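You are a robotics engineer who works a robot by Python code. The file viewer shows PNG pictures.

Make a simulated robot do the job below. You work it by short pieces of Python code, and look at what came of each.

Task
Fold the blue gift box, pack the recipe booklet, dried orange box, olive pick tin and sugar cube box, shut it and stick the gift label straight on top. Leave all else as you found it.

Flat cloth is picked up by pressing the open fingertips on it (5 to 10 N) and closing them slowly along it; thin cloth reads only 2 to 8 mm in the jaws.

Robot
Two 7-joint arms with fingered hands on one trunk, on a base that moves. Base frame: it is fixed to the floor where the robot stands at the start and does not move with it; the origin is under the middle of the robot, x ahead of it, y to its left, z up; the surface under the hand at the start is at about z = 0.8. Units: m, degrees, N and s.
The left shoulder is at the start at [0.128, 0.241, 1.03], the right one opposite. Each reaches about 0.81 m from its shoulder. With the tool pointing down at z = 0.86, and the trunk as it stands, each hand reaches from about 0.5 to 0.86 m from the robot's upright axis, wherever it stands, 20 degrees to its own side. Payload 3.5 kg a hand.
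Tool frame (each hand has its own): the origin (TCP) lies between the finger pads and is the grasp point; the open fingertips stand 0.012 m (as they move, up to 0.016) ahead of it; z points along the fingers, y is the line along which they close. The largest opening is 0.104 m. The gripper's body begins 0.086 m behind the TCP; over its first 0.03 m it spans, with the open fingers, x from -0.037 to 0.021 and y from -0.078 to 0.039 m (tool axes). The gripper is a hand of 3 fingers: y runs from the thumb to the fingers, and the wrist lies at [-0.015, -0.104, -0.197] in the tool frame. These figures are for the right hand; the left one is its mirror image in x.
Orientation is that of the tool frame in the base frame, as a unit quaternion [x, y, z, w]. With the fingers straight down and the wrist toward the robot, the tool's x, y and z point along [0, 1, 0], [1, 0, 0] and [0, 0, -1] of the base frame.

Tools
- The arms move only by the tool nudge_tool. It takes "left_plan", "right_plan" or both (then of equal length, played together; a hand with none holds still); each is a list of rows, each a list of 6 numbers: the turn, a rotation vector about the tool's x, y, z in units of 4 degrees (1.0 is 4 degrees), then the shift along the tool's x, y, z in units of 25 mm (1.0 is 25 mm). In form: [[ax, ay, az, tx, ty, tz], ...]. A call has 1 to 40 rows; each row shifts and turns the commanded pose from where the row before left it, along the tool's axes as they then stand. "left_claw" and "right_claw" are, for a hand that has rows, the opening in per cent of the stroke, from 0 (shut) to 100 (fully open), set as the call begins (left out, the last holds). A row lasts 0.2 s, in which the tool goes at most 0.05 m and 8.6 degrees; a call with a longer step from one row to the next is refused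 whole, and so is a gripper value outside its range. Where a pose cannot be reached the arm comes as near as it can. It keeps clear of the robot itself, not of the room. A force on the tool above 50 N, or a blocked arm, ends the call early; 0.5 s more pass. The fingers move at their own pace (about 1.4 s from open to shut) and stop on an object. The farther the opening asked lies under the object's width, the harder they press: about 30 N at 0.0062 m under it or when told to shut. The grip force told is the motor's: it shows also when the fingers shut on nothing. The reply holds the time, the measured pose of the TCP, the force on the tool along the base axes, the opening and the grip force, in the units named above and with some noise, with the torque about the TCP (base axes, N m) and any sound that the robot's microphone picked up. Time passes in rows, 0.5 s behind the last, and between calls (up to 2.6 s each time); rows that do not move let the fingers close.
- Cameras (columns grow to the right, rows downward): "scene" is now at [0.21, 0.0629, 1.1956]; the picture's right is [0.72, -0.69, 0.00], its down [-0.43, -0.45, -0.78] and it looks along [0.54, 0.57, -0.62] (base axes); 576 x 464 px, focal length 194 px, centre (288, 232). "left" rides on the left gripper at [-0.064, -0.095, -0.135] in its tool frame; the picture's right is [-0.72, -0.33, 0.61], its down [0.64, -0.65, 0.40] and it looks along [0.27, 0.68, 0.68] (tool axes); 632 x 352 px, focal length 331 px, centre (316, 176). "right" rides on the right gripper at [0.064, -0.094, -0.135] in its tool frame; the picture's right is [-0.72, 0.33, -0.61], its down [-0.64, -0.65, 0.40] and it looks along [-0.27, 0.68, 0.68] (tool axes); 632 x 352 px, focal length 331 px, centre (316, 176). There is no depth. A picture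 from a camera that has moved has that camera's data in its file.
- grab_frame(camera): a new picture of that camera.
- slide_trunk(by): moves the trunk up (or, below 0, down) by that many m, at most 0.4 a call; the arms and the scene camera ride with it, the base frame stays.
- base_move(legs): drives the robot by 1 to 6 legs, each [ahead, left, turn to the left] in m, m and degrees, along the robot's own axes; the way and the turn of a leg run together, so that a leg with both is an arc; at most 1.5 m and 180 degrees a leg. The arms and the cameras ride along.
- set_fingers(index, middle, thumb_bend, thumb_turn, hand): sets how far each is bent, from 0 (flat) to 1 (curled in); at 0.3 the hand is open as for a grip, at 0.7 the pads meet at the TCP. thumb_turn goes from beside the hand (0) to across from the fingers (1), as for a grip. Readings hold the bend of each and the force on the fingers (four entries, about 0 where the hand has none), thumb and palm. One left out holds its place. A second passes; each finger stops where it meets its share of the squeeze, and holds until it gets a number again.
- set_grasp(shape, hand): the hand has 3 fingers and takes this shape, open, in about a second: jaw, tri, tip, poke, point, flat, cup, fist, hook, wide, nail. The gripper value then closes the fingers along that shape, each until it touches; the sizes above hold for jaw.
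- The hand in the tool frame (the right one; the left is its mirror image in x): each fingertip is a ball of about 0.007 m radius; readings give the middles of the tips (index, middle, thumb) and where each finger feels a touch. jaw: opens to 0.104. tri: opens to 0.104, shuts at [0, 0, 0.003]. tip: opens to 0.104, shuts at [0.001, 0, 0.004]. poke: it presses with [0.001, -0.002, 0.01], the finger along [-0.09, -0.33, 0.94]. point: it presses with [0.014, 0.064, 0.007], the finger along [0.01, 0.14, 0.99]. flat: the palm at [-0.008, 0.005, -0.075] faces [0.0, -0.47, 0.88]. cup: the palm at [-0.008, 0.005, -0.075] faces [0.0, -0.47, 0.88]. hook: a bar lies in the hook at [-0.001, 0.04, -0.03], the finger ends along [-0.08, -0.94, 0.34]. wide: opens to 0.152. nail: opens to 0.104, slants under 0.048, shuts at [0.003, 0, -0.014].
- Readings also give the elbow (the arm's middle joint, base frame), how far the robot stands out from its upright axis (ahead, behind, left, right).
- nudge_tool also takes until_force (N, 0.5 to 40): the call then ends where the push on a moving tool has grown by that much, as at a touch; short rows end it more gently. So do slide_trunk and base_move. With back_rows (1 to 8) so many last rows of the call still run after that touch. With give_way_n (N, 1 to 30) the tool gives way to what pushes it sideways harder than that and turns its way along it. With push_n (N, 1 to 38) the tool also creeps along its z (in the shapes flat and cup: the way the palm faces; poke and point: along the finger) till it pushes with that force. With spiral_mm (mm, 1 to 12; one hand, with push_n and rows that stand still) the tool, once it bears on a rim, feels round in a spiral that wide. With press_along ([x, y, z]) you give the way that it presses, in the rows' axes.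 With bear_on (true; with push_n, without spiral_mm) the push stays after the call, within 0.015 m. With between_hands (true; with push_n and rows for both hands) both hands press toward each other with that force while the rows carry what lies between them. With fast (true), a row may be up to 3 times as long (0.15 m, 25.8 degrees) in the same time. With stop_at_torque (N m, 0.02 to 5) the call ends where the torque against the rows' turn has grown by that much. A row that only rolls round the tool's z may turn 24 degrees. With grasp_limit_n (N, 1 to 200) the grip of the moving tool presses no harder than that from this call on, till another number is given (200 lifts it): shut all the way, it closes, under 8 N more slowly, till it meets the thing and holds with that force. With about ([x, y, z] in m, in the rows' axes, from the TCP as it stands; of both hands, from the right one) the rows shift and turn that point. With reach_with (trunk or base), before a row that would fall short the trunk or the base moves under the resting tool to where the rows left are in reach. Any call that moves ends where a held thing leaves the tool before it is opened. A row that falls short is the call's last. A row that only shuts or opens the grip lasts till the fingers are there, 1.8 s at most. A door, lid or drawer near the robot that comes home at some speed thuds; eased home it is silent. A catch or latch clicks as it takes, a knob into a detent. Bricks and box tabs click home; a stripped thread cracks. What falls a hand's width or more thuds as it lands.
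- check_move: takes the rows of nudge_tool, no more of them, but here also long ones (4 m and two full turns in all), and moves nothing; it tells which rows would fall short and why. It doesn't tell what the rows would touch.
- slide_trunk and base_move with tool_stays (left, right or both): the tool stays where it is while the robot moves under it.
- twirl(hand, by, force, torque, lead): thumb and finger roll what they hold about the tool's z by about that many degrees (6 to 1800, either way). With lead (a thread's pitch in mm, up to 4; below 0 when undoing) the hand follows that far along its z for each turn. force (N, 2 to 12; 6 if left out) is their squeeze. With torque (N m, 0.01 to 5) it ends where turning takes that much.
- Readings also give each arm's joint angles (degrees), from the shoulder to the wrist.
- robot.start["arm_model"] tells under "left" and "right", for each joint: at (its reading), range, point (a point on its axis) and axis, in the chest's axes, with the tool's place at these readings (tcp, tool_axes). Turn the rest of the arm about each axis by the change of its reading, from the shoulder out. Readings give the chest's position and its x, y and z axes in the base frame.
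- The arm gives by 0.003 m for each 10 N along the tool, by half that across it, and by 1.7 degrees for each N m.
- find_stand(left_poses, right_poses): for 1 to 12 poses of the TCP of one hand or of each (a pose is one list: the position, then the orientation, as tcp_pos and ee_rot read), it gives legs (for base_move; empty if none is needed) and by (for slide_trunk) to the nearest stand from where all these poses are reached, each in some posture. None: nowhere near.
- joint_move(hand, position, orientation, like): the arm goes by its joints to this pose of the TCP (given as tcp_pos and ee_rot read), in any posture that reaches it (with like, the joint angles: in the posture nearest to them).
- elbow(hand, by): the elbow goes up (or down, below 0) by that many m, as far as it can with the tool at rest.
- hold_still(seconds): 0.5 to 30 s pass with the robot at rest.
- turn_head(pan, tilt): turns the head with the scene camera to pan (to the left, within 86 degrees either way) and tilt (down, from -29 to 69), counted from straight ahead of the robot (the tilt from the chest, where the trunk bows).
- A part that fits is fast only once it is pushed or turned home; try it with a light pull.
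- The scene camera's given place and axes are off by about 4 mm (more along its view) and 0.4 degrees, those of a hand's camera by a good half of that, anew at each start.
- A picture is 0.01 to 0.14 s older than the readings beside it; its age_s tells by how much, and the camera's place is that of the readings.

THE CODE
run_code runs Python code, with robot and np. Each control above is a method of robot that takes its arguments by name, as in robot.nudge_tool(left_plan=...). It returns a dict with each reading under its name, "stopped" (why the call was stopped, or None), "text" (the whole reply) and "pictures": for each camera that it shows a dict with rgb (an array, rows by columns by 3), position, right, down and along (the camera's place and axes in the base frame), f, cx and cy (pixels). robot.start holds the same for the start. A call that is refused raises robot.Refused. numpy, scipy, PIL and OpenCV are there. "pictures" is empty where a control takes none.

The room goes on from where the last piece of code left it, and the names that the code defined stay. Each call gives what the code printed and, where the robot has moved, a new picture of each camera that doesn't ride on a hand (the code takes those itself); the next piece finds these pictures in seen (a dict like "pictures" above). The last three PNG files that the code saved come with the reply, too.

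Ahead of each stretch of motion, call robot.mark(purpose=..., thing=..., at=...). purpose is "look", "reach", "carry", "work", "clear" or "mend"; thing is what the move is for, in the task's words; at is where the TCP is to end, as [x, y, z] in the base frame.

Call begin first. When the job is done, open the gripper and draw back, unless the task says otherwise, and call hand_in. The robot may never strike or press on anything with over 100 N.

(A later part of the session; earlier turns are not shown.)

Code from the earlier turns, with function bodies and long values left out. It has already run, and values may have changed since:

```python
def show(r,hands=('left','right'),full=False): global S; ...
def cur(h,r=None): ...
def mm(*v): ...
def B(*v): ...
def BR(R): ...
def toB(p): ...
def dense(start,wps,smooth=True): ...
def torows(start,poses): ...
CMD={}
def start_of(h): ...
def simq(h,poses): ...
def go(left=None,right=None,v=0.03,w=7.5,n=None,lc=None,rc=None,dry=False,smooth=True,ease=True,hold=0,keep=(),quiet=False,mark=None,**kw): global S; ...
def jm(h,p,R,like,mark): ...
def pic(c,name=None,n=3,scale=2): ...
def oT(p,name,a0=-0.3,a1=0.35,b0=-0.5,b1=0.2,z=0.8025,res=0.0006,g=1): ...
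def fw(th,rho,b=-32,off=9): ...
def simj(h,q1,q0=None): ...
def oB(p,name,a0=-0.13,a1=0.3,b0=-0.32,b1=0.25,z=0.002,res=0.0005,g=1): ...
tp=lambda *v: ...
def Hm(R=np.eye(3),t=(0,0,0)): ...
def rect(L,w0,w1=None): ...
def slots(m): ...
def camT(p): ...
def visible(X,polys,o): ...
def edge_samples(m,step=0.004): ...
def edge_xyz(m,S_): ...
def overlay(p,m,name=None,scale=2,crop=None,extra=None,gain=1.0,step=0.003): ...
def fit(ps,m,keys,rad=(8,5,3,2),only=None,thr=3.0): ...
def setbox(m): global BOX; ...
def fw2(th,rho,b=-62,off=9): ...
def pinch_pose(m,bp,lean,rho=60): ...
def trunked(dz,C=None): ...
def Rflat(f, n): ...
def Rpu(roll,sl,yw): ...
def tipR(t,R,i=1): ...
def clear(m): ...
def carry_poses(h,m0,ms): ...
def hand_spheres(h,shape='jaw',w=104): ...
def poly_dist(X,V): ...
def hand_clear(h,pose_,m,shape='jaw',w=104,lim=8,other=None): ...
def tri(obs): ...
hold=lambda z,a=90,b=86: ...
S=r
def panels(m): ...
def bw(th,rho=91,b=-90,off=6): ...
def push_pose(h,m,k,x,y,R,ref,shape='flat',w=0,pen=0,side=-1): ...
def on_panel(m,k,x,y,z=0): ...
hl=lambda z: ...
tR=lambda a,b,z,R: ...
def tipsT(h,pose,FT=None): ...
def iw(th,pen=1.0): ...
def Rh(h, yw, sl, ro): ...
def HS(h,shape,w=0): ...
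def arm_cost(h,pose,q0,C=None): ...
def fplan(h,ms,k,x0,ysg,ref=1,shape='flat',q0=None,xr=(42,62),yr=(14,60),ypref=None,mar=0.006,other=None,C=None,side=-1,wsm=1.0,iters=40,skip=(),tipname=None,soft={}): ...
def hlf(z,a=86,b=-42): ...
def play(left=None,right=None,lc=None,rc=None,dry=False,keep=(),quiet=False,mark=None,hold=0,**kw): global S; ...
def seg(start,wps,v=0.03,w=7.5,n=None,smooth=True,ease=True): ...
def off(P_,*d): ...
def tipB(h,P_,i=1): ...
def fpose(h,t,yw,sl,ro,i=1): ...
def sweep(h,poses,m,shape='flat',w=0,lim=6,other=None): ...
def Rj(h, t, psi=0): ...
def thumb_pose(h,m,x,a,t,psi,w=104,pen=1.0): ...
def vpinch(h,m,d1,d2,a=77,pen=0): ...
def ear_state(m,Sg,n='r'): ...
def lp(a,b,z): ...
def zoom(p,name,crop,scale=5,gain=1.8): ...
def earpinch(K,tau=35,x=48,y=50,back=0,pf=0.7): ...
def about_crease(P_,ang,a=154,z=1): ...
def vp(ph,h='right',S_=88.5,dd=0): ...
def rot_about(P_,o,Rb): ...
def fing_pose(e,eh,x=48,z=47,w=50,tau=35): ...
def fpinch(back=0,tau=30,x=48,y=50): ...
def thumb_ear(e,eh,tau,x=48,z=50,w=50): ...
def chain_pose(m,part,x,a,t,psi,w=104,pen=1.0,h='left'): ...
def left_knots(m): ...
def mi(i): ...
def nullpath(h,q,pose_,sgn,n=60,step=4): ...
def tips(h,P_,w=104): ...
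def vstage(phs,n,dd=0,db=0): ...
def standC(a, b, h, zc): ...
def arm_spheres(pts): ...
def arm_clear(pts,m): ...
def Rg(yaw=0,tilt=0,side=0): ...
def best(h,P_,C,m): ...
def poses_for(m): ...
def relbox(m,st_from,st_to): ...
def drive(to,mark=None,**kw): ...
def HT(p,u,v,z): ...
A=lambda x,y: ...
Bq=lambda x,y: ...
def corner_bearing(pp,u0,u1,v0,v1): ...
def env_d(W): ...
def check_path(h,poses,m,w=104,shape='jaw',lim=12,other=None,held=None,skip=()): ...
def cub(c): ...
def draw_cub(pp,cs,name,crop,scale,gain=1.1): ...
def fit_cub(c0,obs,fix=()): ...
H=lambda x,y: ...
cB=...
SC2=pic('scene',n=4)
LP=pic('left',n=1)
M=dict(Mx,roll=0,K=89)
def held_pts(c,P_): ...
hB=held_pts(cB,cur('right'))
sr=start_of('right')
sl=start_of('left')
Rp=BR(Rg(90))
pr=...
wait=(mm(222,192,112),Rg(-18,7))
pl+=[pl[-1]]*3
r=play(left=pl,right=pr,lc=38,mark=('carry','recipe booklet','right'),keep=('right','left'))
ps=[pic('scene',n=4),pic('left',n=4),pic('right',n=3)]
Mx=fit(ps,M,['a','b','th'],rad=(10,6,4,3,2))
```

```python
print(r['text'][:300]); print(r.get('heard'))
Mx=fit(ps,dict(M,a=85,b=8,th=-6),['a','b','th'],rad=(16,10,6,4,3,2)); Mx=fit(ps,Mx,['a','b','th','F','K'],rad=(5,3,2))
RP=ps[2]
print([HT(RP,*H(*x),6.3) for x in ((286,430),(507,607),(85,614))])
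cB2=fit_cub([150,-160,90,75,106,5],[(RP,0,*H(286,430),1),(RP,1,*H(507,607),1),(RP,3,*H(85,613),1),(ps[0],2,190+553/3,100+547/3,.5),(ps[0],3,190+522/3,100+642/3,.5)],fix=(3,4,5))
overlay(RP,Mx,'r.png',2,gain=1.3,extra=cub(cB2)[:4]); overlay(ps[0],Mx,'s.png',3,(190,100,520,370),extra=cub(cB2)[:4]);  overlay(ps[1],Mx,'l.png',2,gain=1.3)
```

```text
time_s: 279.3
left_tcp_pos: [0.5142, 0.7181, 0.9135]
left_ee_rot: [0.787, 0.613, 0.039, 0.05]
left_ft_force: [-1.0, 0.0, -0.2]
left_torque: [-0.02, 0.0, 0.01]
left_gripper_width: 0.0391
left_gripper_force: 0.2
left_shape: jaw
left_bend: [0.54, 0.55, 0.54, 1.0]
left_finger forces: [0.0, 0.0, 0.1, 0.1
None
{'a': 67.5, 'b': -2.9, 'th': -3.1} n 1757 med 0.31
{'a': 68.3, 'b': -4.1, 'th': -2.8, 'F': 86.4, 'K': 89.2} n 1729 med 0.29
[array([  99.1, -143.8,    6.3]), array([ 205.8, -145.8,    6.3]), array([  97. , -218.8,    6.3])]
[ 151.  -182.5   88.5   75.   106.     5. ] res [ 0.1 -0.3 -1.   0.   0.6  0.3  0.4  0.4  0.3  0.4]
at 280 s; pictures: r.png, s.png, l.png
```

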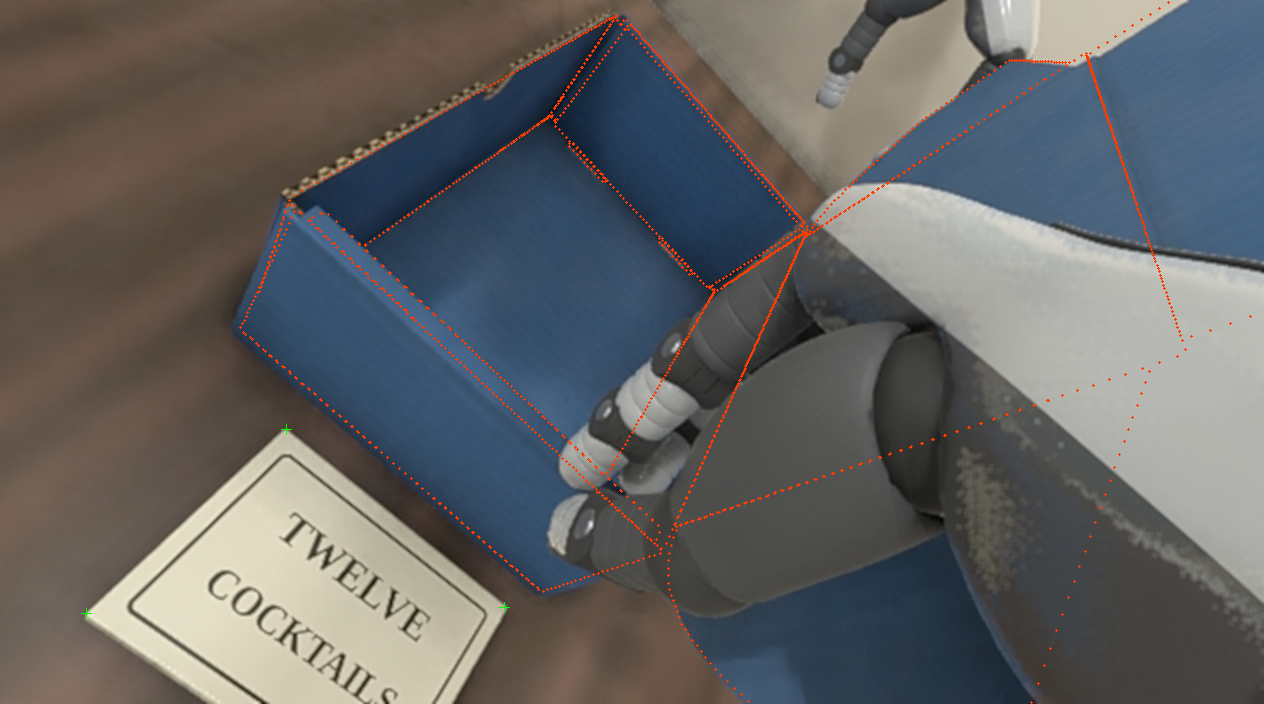

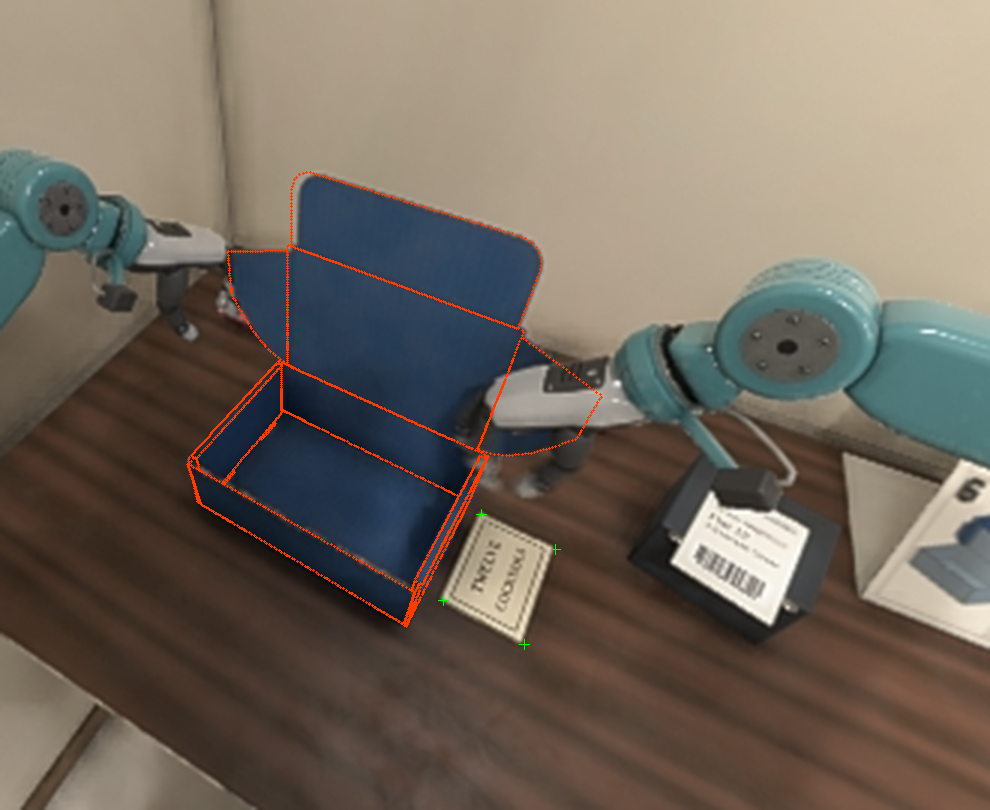

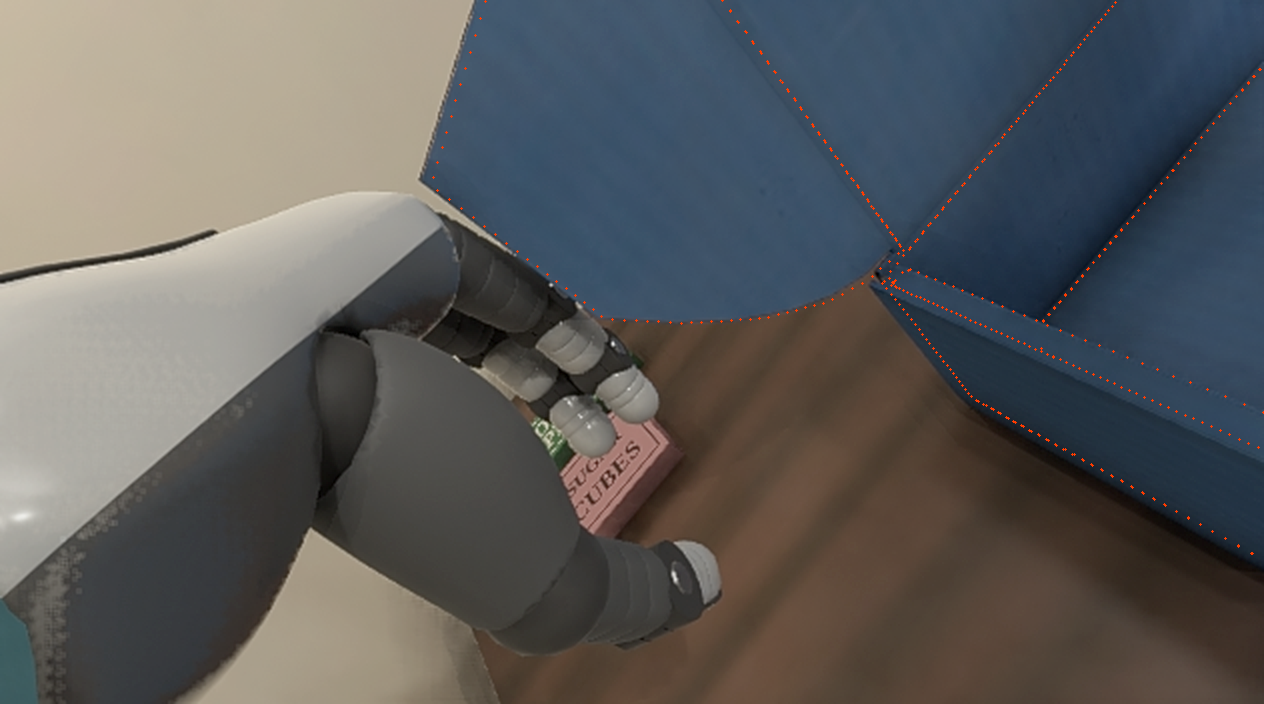

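```python
M=dict(Mx); setbox(M); show(robot.hold_still(seconds=0.5),()) if False else None
sr=start_of('right'); sl=start_of('left'); Rq=Rg(88.3)
pr=seg(sr,[(mm(152,-200,108),Rq),(mm(150,-204,40),Rq),(mm(150,-203,21),Rq)],v=0.03)
pr+=seg(pr[-1],[(mm(150,-182.5,20),Rq)],n=3)
wait=(mm(228,220,112),Rg(-4,7)); pl=seg(sl,[(sl[0]+mm(0,16,0),Rg(-14,7)),wait],n=5)
print(len(pr)); check_path('right',pr,M,86,lim=6); check_path('left',pl,dict(M,b=M['b']),70,lim=10); check_path('left',pl[-1:],dict(M,b=M['b']+14),70,lim=15); play(left=pl,right=pr,dry=True)
```

```text
9
right model: err 0.0000 q [ 81.  46. -98. 107.  80. -38. -14.] elbow [  86. -543.  301.] wrist [ 162. -287.  217.]
  6 [ 150. -196.   21.] {'EKr-middle': 3, 'Sr-middle': 1}
  7 [ 150. -189.   20.] {'EKr-middle': -3, 'Sr-middle': -5, 'Pr-middle': 3, 'Ir-middle': 0}
  8 [ 150. -182.   20.] {'EKr-middle': -9, 'EFr-index': 4, 'Sr-middle': -9, 'Pr-middle': -2, 'Ir-middle': -6}
left model: err 0.0000 q [ 48.  34. -23.  91.  43. -71.   3.] elbow [-159.  256.  194.] wrist [102. 244. 295.]
  0 [221. 198. 113.] {'Dl-palm': 4}
left model: err 0.0000 q [ 48.  34. -23.  91.  43. -71.   3.] elbow [-159.  256.  195.] wrist [102. 244. 295.]
left model: err 0.0000 q [ 48.  34. -23.  91.  43. -71.   3.] elbow [-159.  256.  194.] wrist [102. 244. 295.]
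right model: err 0.0000 q [ 81.  46. -98. 107.  80. -38. -14.] elbow [  86. -543.  301.] wrist [ 162. -287.  217.]
CHECK 9 rows: every row is in reach
left fingertips at the last pose, as now bent (base frame): [[0.545, 0.744, 0.911], [0.546, 0.761, 0.911], [0.492, 0.75, 0.906]]
right fingertips at the last pose, as now bent (base frame): [[0.461, 0.346, 0.815], [0.478, 0.356, 0.816], [0.468, 0.331, 0.817]]
at 280 s; pictures: scene
```

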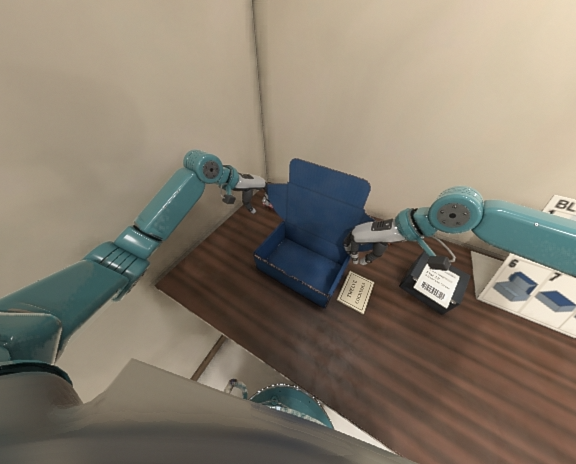

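```python
r=play(left=pl,right=pr,lc=66,rc=85,mark=('mend','recipe booklet','right'),keep=('right','left'))
ps=[pic('scene',n=3),pic('left',n=4),pic('right',n=3)]
Mx=fit(ps,dict(M,b=M['b']+10),['a','b','th'],rad=(12,6,4,3,2)); overlay(ps[2],Mx,'r.png',2,gain=1.3,extra=cub(cB2)[:4]); zoom(ps[1],'l.png',(0,0,632,352),2,1.1); LT1=ps[1]
```

```text
t 282.4 stopped: None
left T [227.4 221.  111.6] y [ 0.99 -0.07  0.13] z [ 0.13 -0.01 -0.99] F [-0.1  0.3 -0.8] w 0.0672 gf 0.1 ff [0.0, 0.1, 0.0, 0.0, 0.1, 0.0]
   q [47.3, 33.9, -22.7, 91.4, 43.3, -71.0, 2.7] elbowT [-160.  256.  195.] tipsT [[267.5, 211.6, 112.9], [269.2, 229.1, 112.1], [186.1, 222.9, 103.8]]
right T [ 149.2 -183.6   20. ] y [ 0.03  1.   -0.01] z [-0.   -0.01 -1.  ] F [-0.7 -0.7  0. ] w 0.0878 gf 0.0 ff [0.1, 0.4, 0.0, 0.0, 0.1, 0.0]
   q [80.9, 46.0, -98.5, 107.3, 79.9, -37.9, -13.4] elbowT [  86. -542.  305.] tipsT [[145.1, -132.5, 16.0], [162.1, -132.3, 15.6], [146.8, -235.6, 16.9]]
   * left joints allow a turn about the tool's z of [80.0, -140.0]
   * right joints allow a turn about the tool's z of [160.0, -170.0]
{'a': 68.2, 'b': 14.7, 'th': -3.1} n 1565 med 0.24
at 282 s; pictures: scene, r.png, l.png
```

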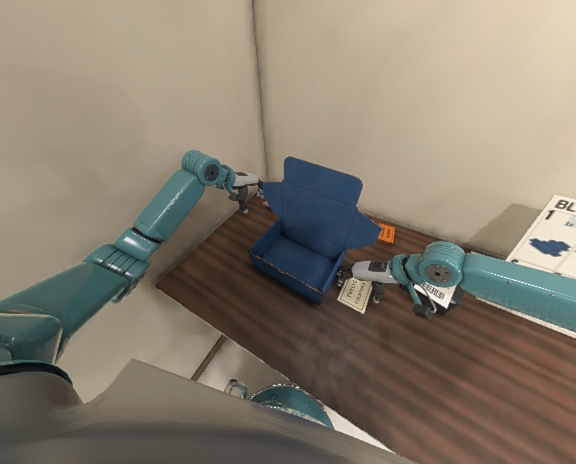

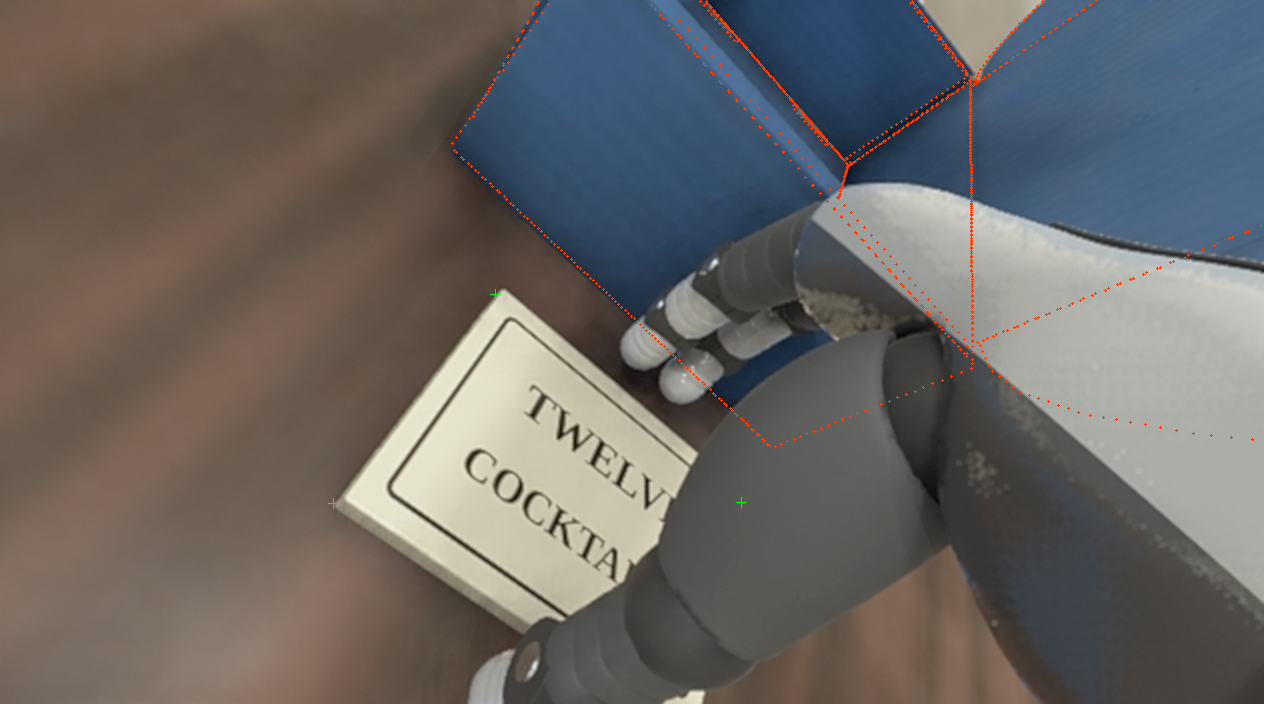

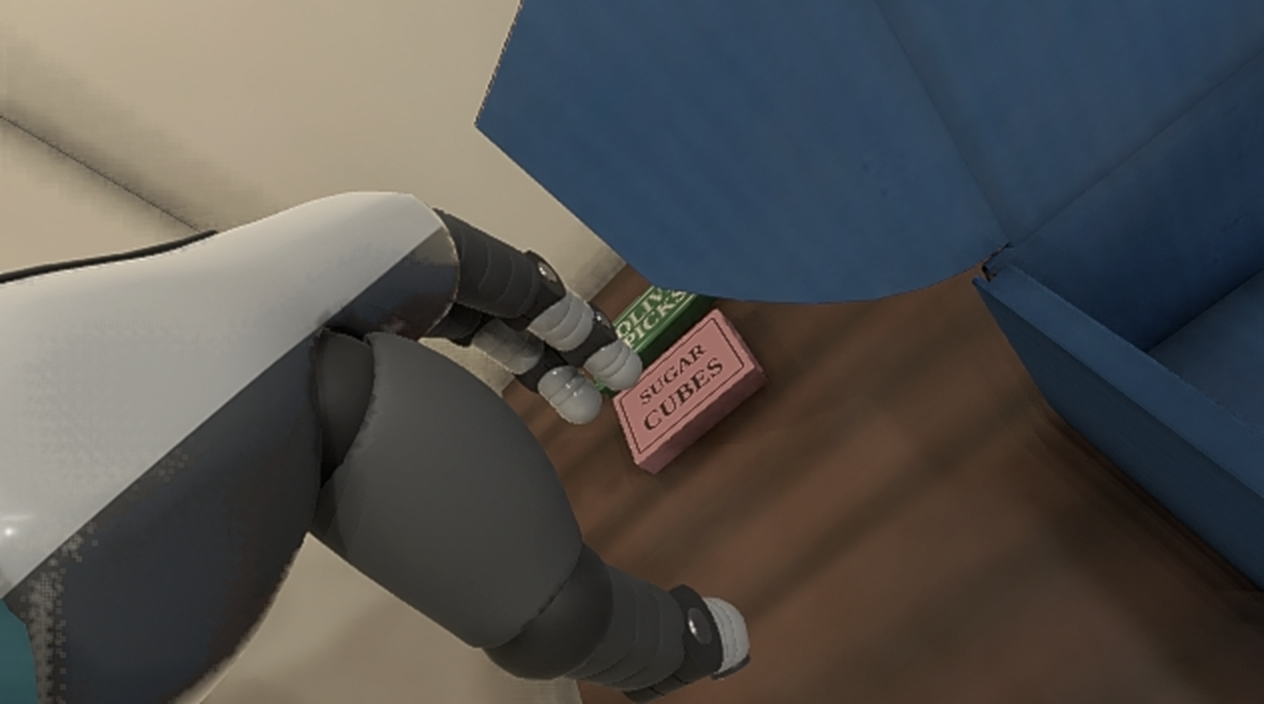

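```python
M=dict(Mx); setbox(M)
sr=start_of('right')
r=play(right=seg(sr,[(sr[0]+mm(1.8,0,-11.5),sr[1])],n=3),mark=('mend','recipe booklet','right'),keep=('right',))
sr=start_of('right')
r=play(right=[sr]*4,rc=0,grasp_limit_n=20,mark=('mend','recipe booklet','right'),keep=('right',))
RB2=pic('right',n=2); zoom(RB2,'r.png',(130,100,430,352),4,1.1)
```

```text
t 283.3 stopped: None
right T [ 151.5 -182.3   13.6] y [0.03 1.   0.  ] z [ 0.  0. -1.] F [-0.6 -0.8  6.8] w 0.087 gf 0.1 ff [0.1, 5.6, 0.0, 0.0, 0.0, 0.0]
   q [79.8, 45.6, -98.5, 105.9, 79.9, -36.6, -14.9] elbowT [  86. -540.  298.] tipsT [[147.4, -131.1, 10.0], [164.4, -130.9, 9.6], [149.1, -234.2, 10.1]]
   * right_touch [None, [-0.0098, 0.0519, 0.0119], None]
   * right joints allow a turn about the tool's z of [160.0, -170.0]
t 284.8 stopped: None
right T [ 152.5 -180.6   10.9] y [0.03 1.   0.  ] z [-0.  0. -1.] F [-0.5  1.2  4.5] w 0.071 gf 0.1 ff [0.7, 4.4, 0.1, 0.0, 0.8, 0.1]
   q [79.7, 45.5, -98.5, 105.8, 80.0, -36.5, -15.0] elbowT [  85. -541.  298.] tipsT [[148.0, -138.8, 6.4], [164.7, -138.1, 8.5], [150.7, -226.7, 7.5]]
   * left_mean force [0.03, -0.17, 0.05]
   * right_mean force [-0.25, 1.09, 4.42]
   * right_touch [[0.0056, 0.0354, 0.0038], [-0.0091, 0.0419, 0.012], [-0.0007, -0.0387, 0.0032]]
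   * right joints allow a turn about the tool's z of [160.0, -170.0]
at 285 s; pictures: scene, r.png
```

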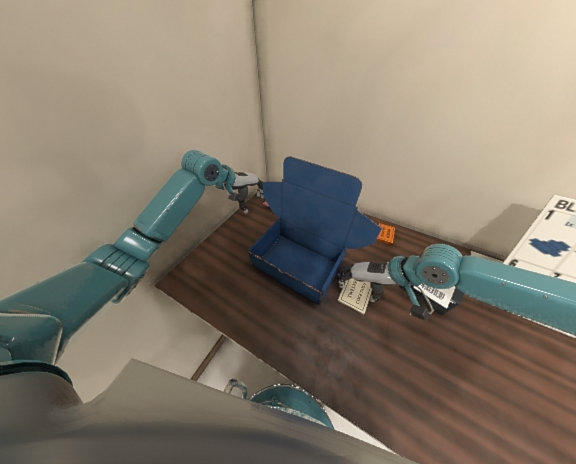

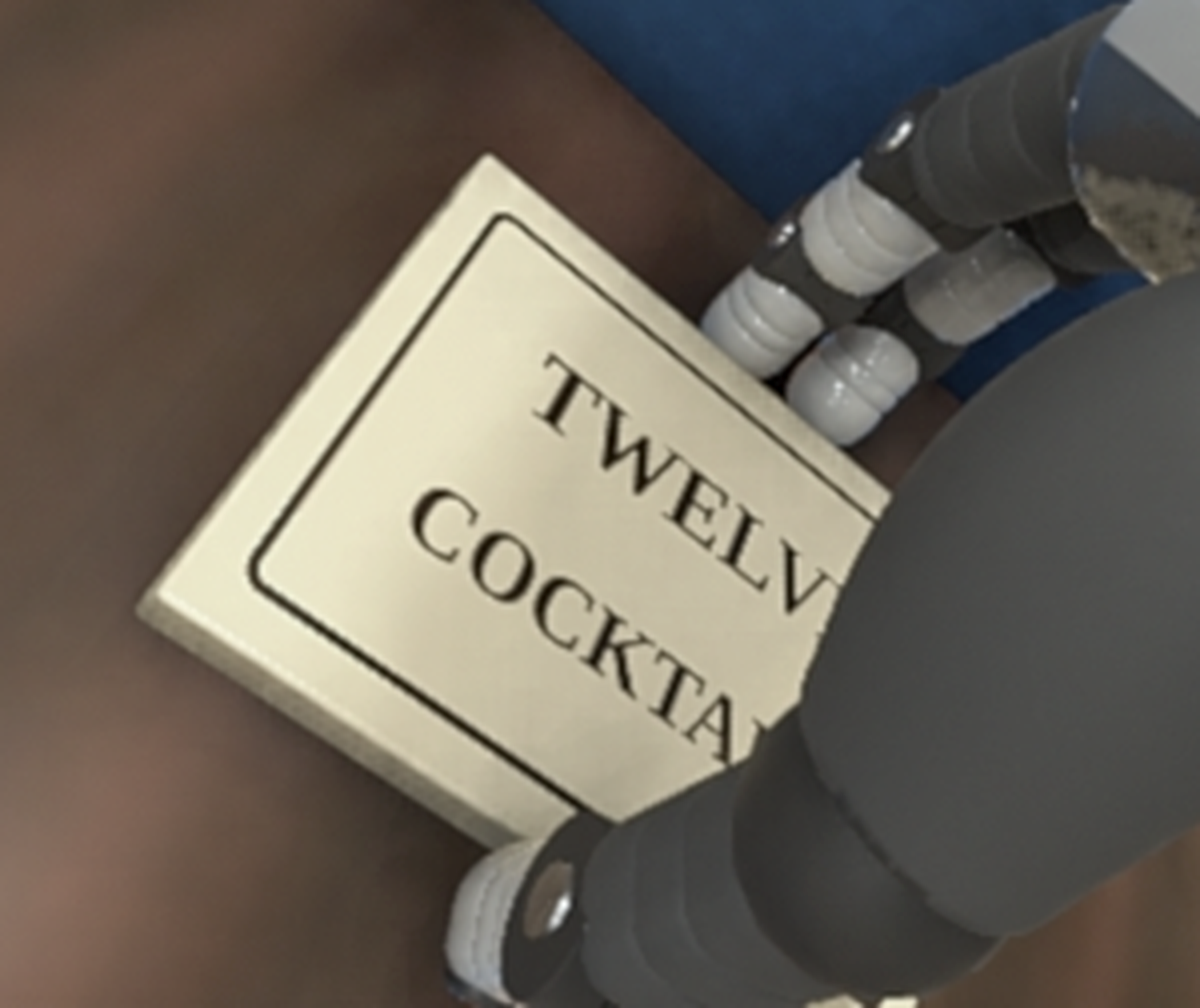

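```python
sr=start_of('right')
r=play(right=[(sr[0]+mm(0,0,-0.7),sr[1])]*3,rc=0,grasp_limit_n=20,mark=('mend','recipe booklet','right'),keep=('right',))
RB2=pic('right',n=2); zoom(RB2,'r.png',(130,100,430,352),4,1.1)
```

```text
t 285.8 stopped: None
right T [ 152.5 -180.7   11. ] y [0.03 1.   0.  ] z [ 0.  0. -1.] F [0.9 0.8 6.2] w 0.0658 gf 20.3 ff [14.4, 7.9, 0.0, 0.0, 20.1, 0.0]
   q [79.8, 45.4, -98.5, 105.8, 79.9, -36.7, -14.7] elbowT [  85. -541.  298.] tipsT [[148.0, -142.4, 6.5], [164.9, -140.7, 8.1], [150.8, -223.7, 8.4]]
   * left_mean force [0.12, -0.42, -0.09]
   * right_mean force [0.49, 0.36, 5.85]
   * right_touch [[0.0055, 0.0345, 0.0041], [-0.0107, 0.0357, 0.0046], [0.0, -0.0379, 0.0029]]
   * right joints allow a turn about the tool's z of [160.0, -170.0]
at 286 s; pictures: scene, r.png
```

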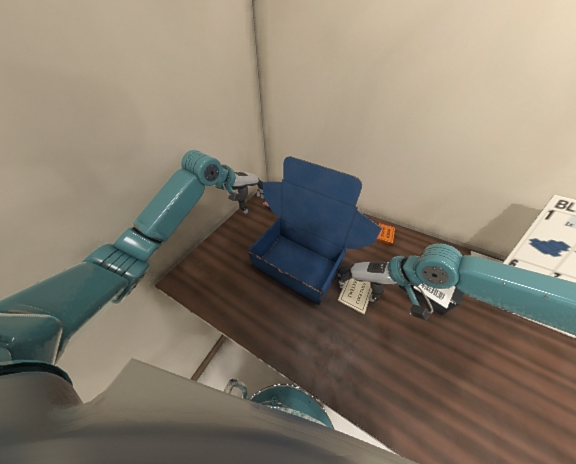

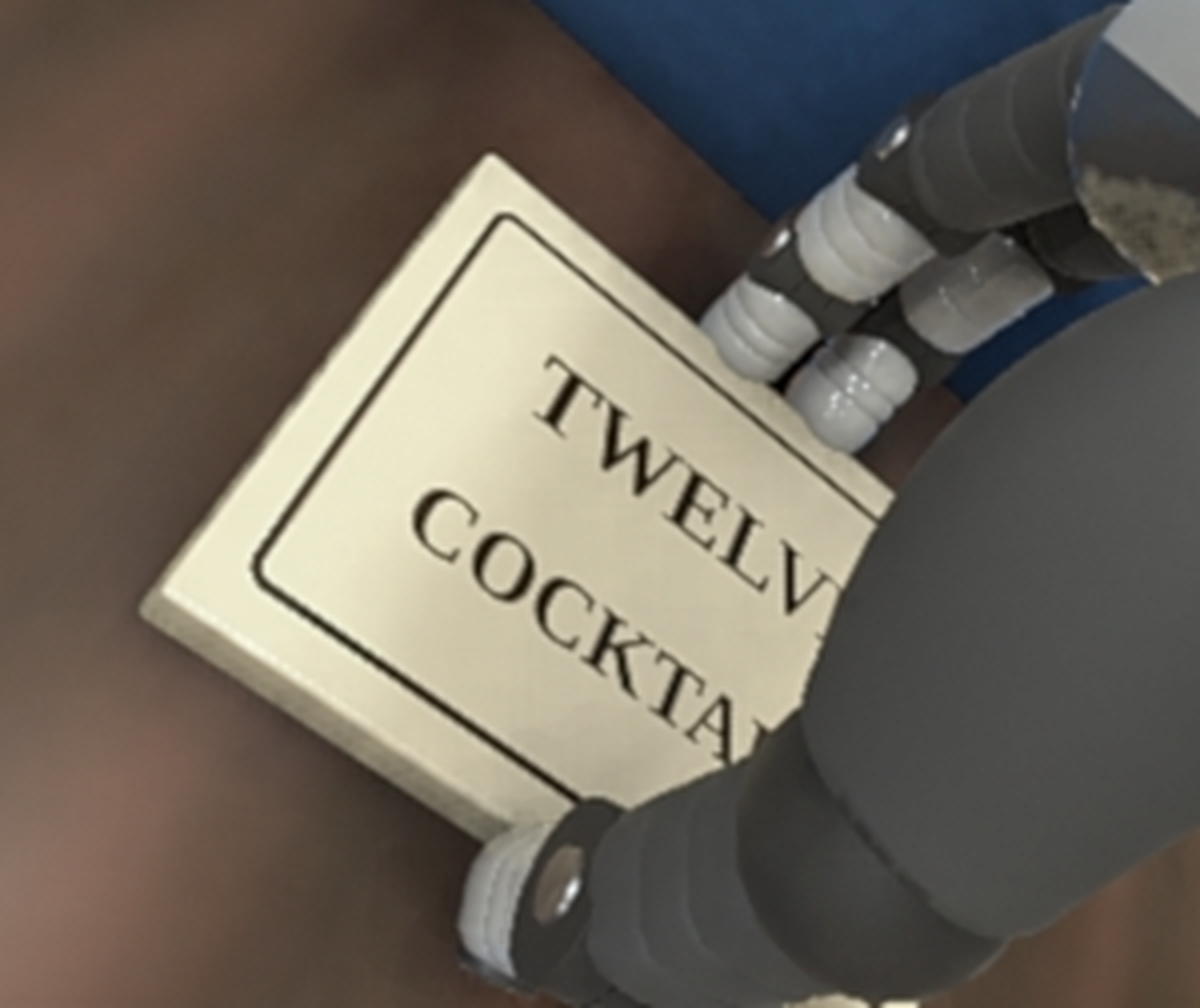

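```python
sr=start_of('right'); Rp=BR(Rg(90))
pr=[(sr[0]+mm(0,0,5),sr[1]),(sr[0]+mm(0,-1,14),sr[1])]
pr+=seg(pr[-1],[(sr[0]+mm(-2,-2,125),sr[1]),(B(82,-150,150),Rp),(B(82,-60,148),Rp),(B(82,-42,118),Rp)],v=0.04)
hB=held_pts([152,-182,88.5,75,106,5],cur('right')); print(len(pr)); check_path('right',pr,M,68,held=hB,lim=8)
r=play(right=pr,mark=('carry','recipe booklet','right'),keep=('right',))
ps=[pic('scene',n=2),pic('left',n=1),pic('right',n=2)]
Mx=fit(ps,M,['a','b','th'],rad=(8,4,3,2)); c=cur('right'); overlay(ps[2],Mx,'r.png',2,gain=1.2,extra=c[0]+hB[:48]@c[1].T)
```

```text
11
right model: err 0.0000 q [ 93.  21. -94.  96.  82. -48.   4.] elbow [ 128. -414.  345.] wrist [ 157. -137.  317.]
  0 [ 152. -182.   13.] {'env-indextip': 1, 'held-env': 1}
t 288.5 stopped: None
right T [147.7 -28.6 118.6] y [ 0.05  1.   -0.  ] z [-0. -0. -1.] F [ 0.1 -0.4 -0.7] w 0.0608 gf 19.9 ff [10.2, 4.7, 0.1, 0.0, 14.9, 0.1]
   q [93.4, 20.9, -94.1, 95.6, 82.2, -47.8, 3.8] elbowT [ 128. -411.  344.] tipsT [[142.3, 9.3, 114.0], [160.5, 8.8, 114.7], [146.1, -68.3, 116.0]]
   * right_touch [[0.0056, 0.0329, 0.0048], [-0.0112, 0.0329, 0.0049], [0.0001, -0.0365, 0.0046]]
   * right joints allow a turn about the tool's z of [160.0, -90.0]
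{'a': 70.6, 'b': 14.9, 'th': -2.6} n 1443 med 0.25
at 288 s; pictures: scene, r.png
```

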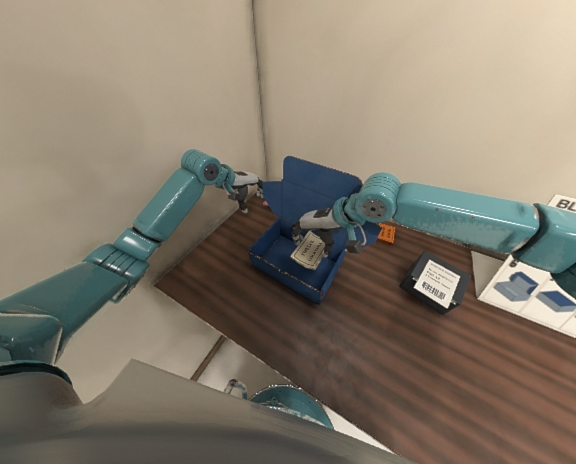

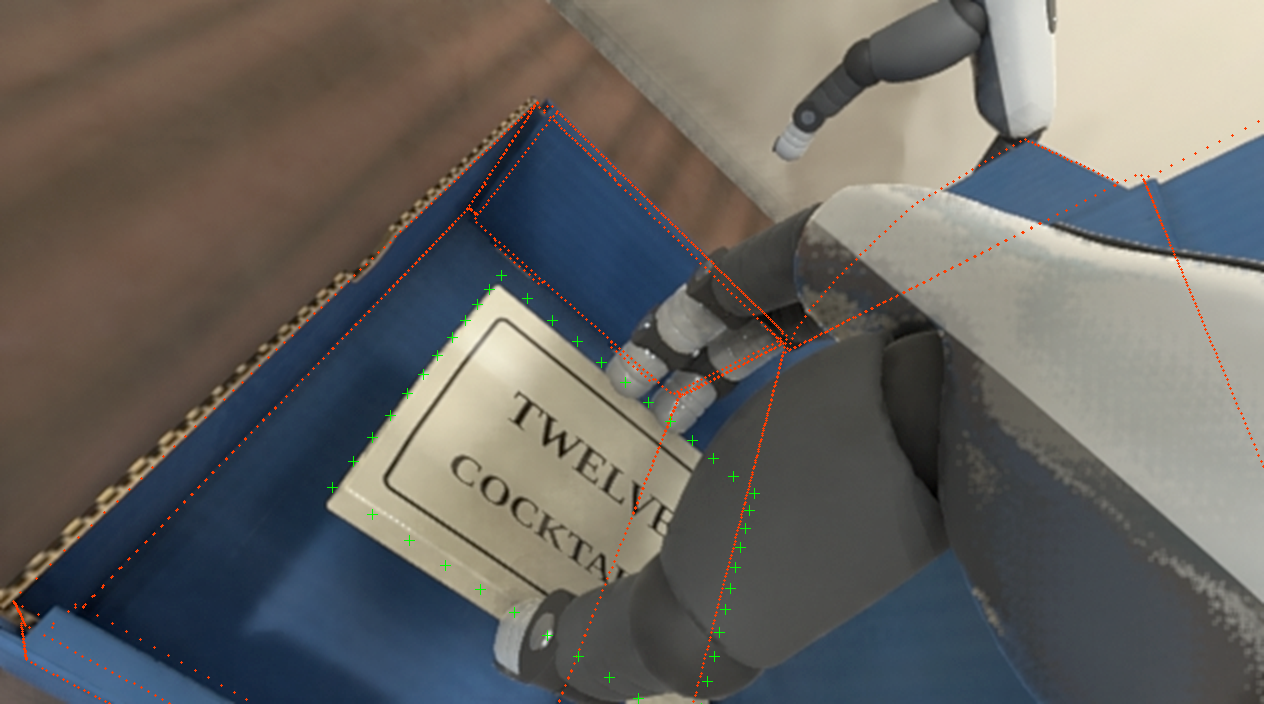

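```python
M=dict(M,a=69.5,b=14.8,th=-2.9); setbox(M); sr=start_of('right'); Rp=BR(Rg(90))
pr=[(B(82,-42,95),Rp),(B(82,-42,58),Rp),(B(82,-42,30),Rp),(B(82,-42,19),Rp),(B(82,-42,15),Rp)]
r=play(right=pr,mark=('carry','recipe booklet','right'),keep=('right',))
ps=[pic('scene',n=2),pic('right',n=2)]
overlay(ps[1],M,'r.png',2,gain=1.2)
```

```text
t 289.8 stopped: None
right T [149.  -29.9  19.4] y [ 0.05  1.   -0.  ] z [ 0. -0. -1.] F [ 0.2 -0.8  5.2] w 0.0623 gf 20.1 ff [13.4, 6.5, 0.0, 0.0, 21.2, 0.1]
   q [82.9, 18.4, -99.0, 87.7, 75.2, -38.8, 0.0] elbowT [ 117. -403.  292.] tipsT [[143.6, 8.0, 14.9], [161.8, 7.5, 15.6], [146.9, -73.2, 15.8]]
   * right_touch [[0.0064, 0.0339, 0.0039], [-0.0118, 0.0349, 0.004], [-0.0003, -0.0375, 0.004]]
   * right joints allow a turn about the tool's z of [150.0, -70.0]
at 290 s; pictures: scene, r.png
```

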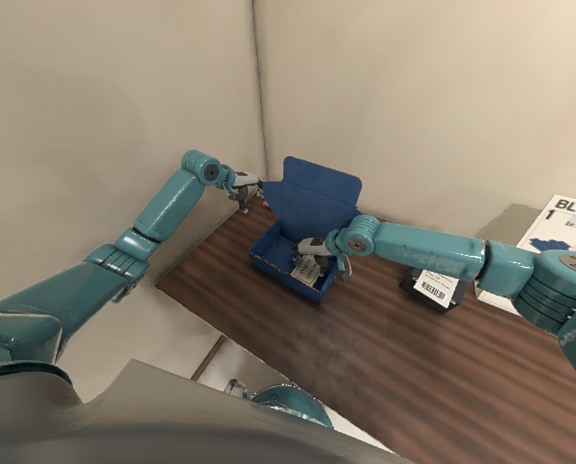

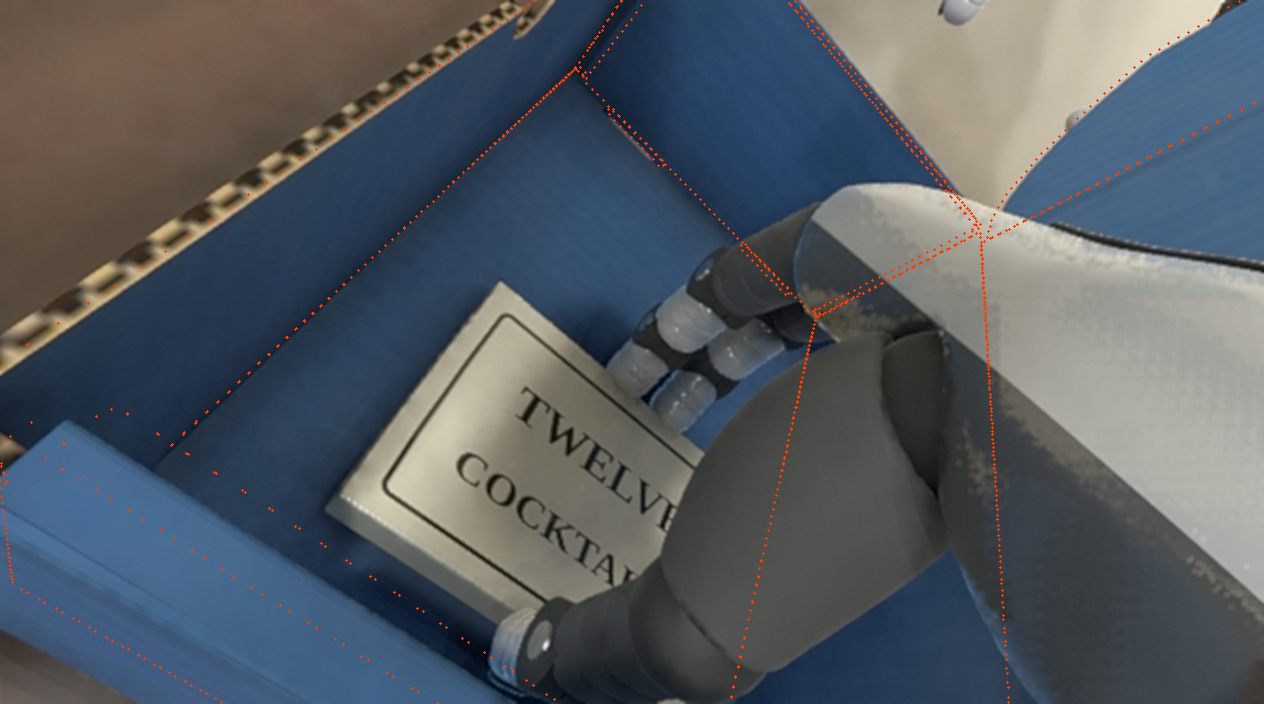

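```python
sr=start_of('right'); Rp=sr[1]
p0=[off(sr,0,0,2.5),off(sr,0,0,5),off(sr,0,0,17)]
p1=seg(p0[-1],[(p0[-1][0]+mm(4,-76,1),Rp)],v=0.022)
M2=dict(M,a=M['a']+3,b=M['b']-68,th=0)
e=p1[-1][0]
p2=seg(p1[-1],[(e+mm(0,7,15),Rp),(e+mm(0,7,88),Rp),(mm(155,-225,122),Rg(84)),(mm(195,-335,124),Rg(68)),(mm(335,-335,122),Rg(28)),(mm(408,-235,112),Rg(10)),(mm(415,-203,75),Rg(5.5))],v=0.045,w=8)
print(len(p0),len(p1),len(p2))
allp=p0+p1+p2
check_path('right',allp,lambda i: M if i<len(p0)+1 else M2,88,lim=10,other=('left',cur('left'),'jaw',66)); play(right=allp,dry=True)
check_path('right',allp+[(mm(419,-203,13),Rg(5.5))],M2,88,lim=-50); print(arm_clear(simq('right',allp+[(mm(419,-203,13),Rg(5.5))])[-1][1],M2))
```

```text
3 5 18
right model: err 0.0000 q [ 90.  24. -96.  61.  55. -56.  61.] elbow [ 126. -428.  331.] wrist [ 312. -228.  272.]
  0 [149. -31.  19.] {'env-indextip': 6, 'base-indextip': 4}
  1 [149. -31.  21.] {'env-indextip': 9, 'base-indextip': 7}
  3 [150. -42.  33.] {'EKr-thumbtip': 4, 'EFr-thumbtip': 9, 'Sr-thumbtip': 6, 'Pr-thumb': 9, 'Ir-thumbtip': 0}
  6 [153. -99.  34.] {'Ir-thumbtip': 7}
  7 [ 153. -107.   34.] {'EKr-thumbtip': 3, 'EFr-thumbtip': 4, 'Sr-thumbtip': 4, 'Pr-thumb': 8, 'Ir-thumbtip': -1}
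  8 [ 153. -100.   57.] {'Ir-thumbtip': 5}
right model: err 0.0000 q [ 90.  24. -96.  61.  55. -56.  61.] elbow [ 126. -428.  331.] wrist [ 312. -228.  272.]
CHECK 26 rows: every row is in reach
right fingertips at the last pose, as now bent (base frame): [[0.769, 0.351, 0.87], [0.772, 0.334, 0.871], [0.691, 0.332, 0.872]]
right model: err 0.0000 q [ 84.  19. -97.  52.  53. -48.  60.] elbow [ 120. -406.  298.] wrist [ 316. -228.  210.]
right model: err 0.0000 q [ 84.  19. -97.  52.  53. -48.  60.] elbow [ 120. -406.  298.] wrist [ 316. -228.  210.]
(103, 17)
at 290 s; pictures: scene
```

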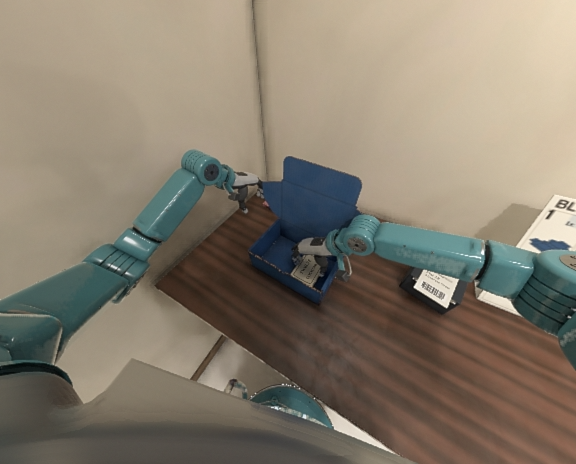

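```python
pa=[off(sr,0,0,1.5)]+p0+p1+p2[:9]; pb=p2[9:]
print(np.round(pa[-1][0]*1000))
r=play(right=pa,rc=85,mark=('work','blue gift box','right'),keep=('right',))
ps=[pic('scene',n=3),pic('left',n=4),pic('right',n=2)]
Mx=fit(ps,M2,['a','b','th'],rad=(14,8,4,3,2)); overlay(ps[0],Mx,'s.png',3,(190,100,520,370)); zoom(ps[1],'l.png',(200,80,440,280),5,1.1); LT2=ps[1]; overlay(ps[2],Mx,'r.png',2,gain=1.2)
```

```text
[ 211. -335.  124.]
t 293.9 stopped: None
right T [ 210.5 -333.6  124.5] y [0.48 0.88 0.  ] z [-0.01  0.   -1.  ] F [-0.2 -0.5  0.6] w 0.087 gf 0.2 ff [0.0, 0.0, 0.0, 0.0, 0.0, 0.0]
   q [91.5, 74.3, -92.5, 116.9, 87.4, -45.6, -5.1] elbowT [   4. -655.  363.] tipsT [[229.8, -285.2, 121.0], [243.5, -293.3, 120.6], [185.9, -379.2, 121.4]]
   * right joints allow a turn about the tool's z of [150.0, -180.0]
{'a': 64.2, 'b': -57.7, 'th': 1.0} n 1390 med 0.28
at 294 s; pictures: scene, s.png, l.png, r.png
```

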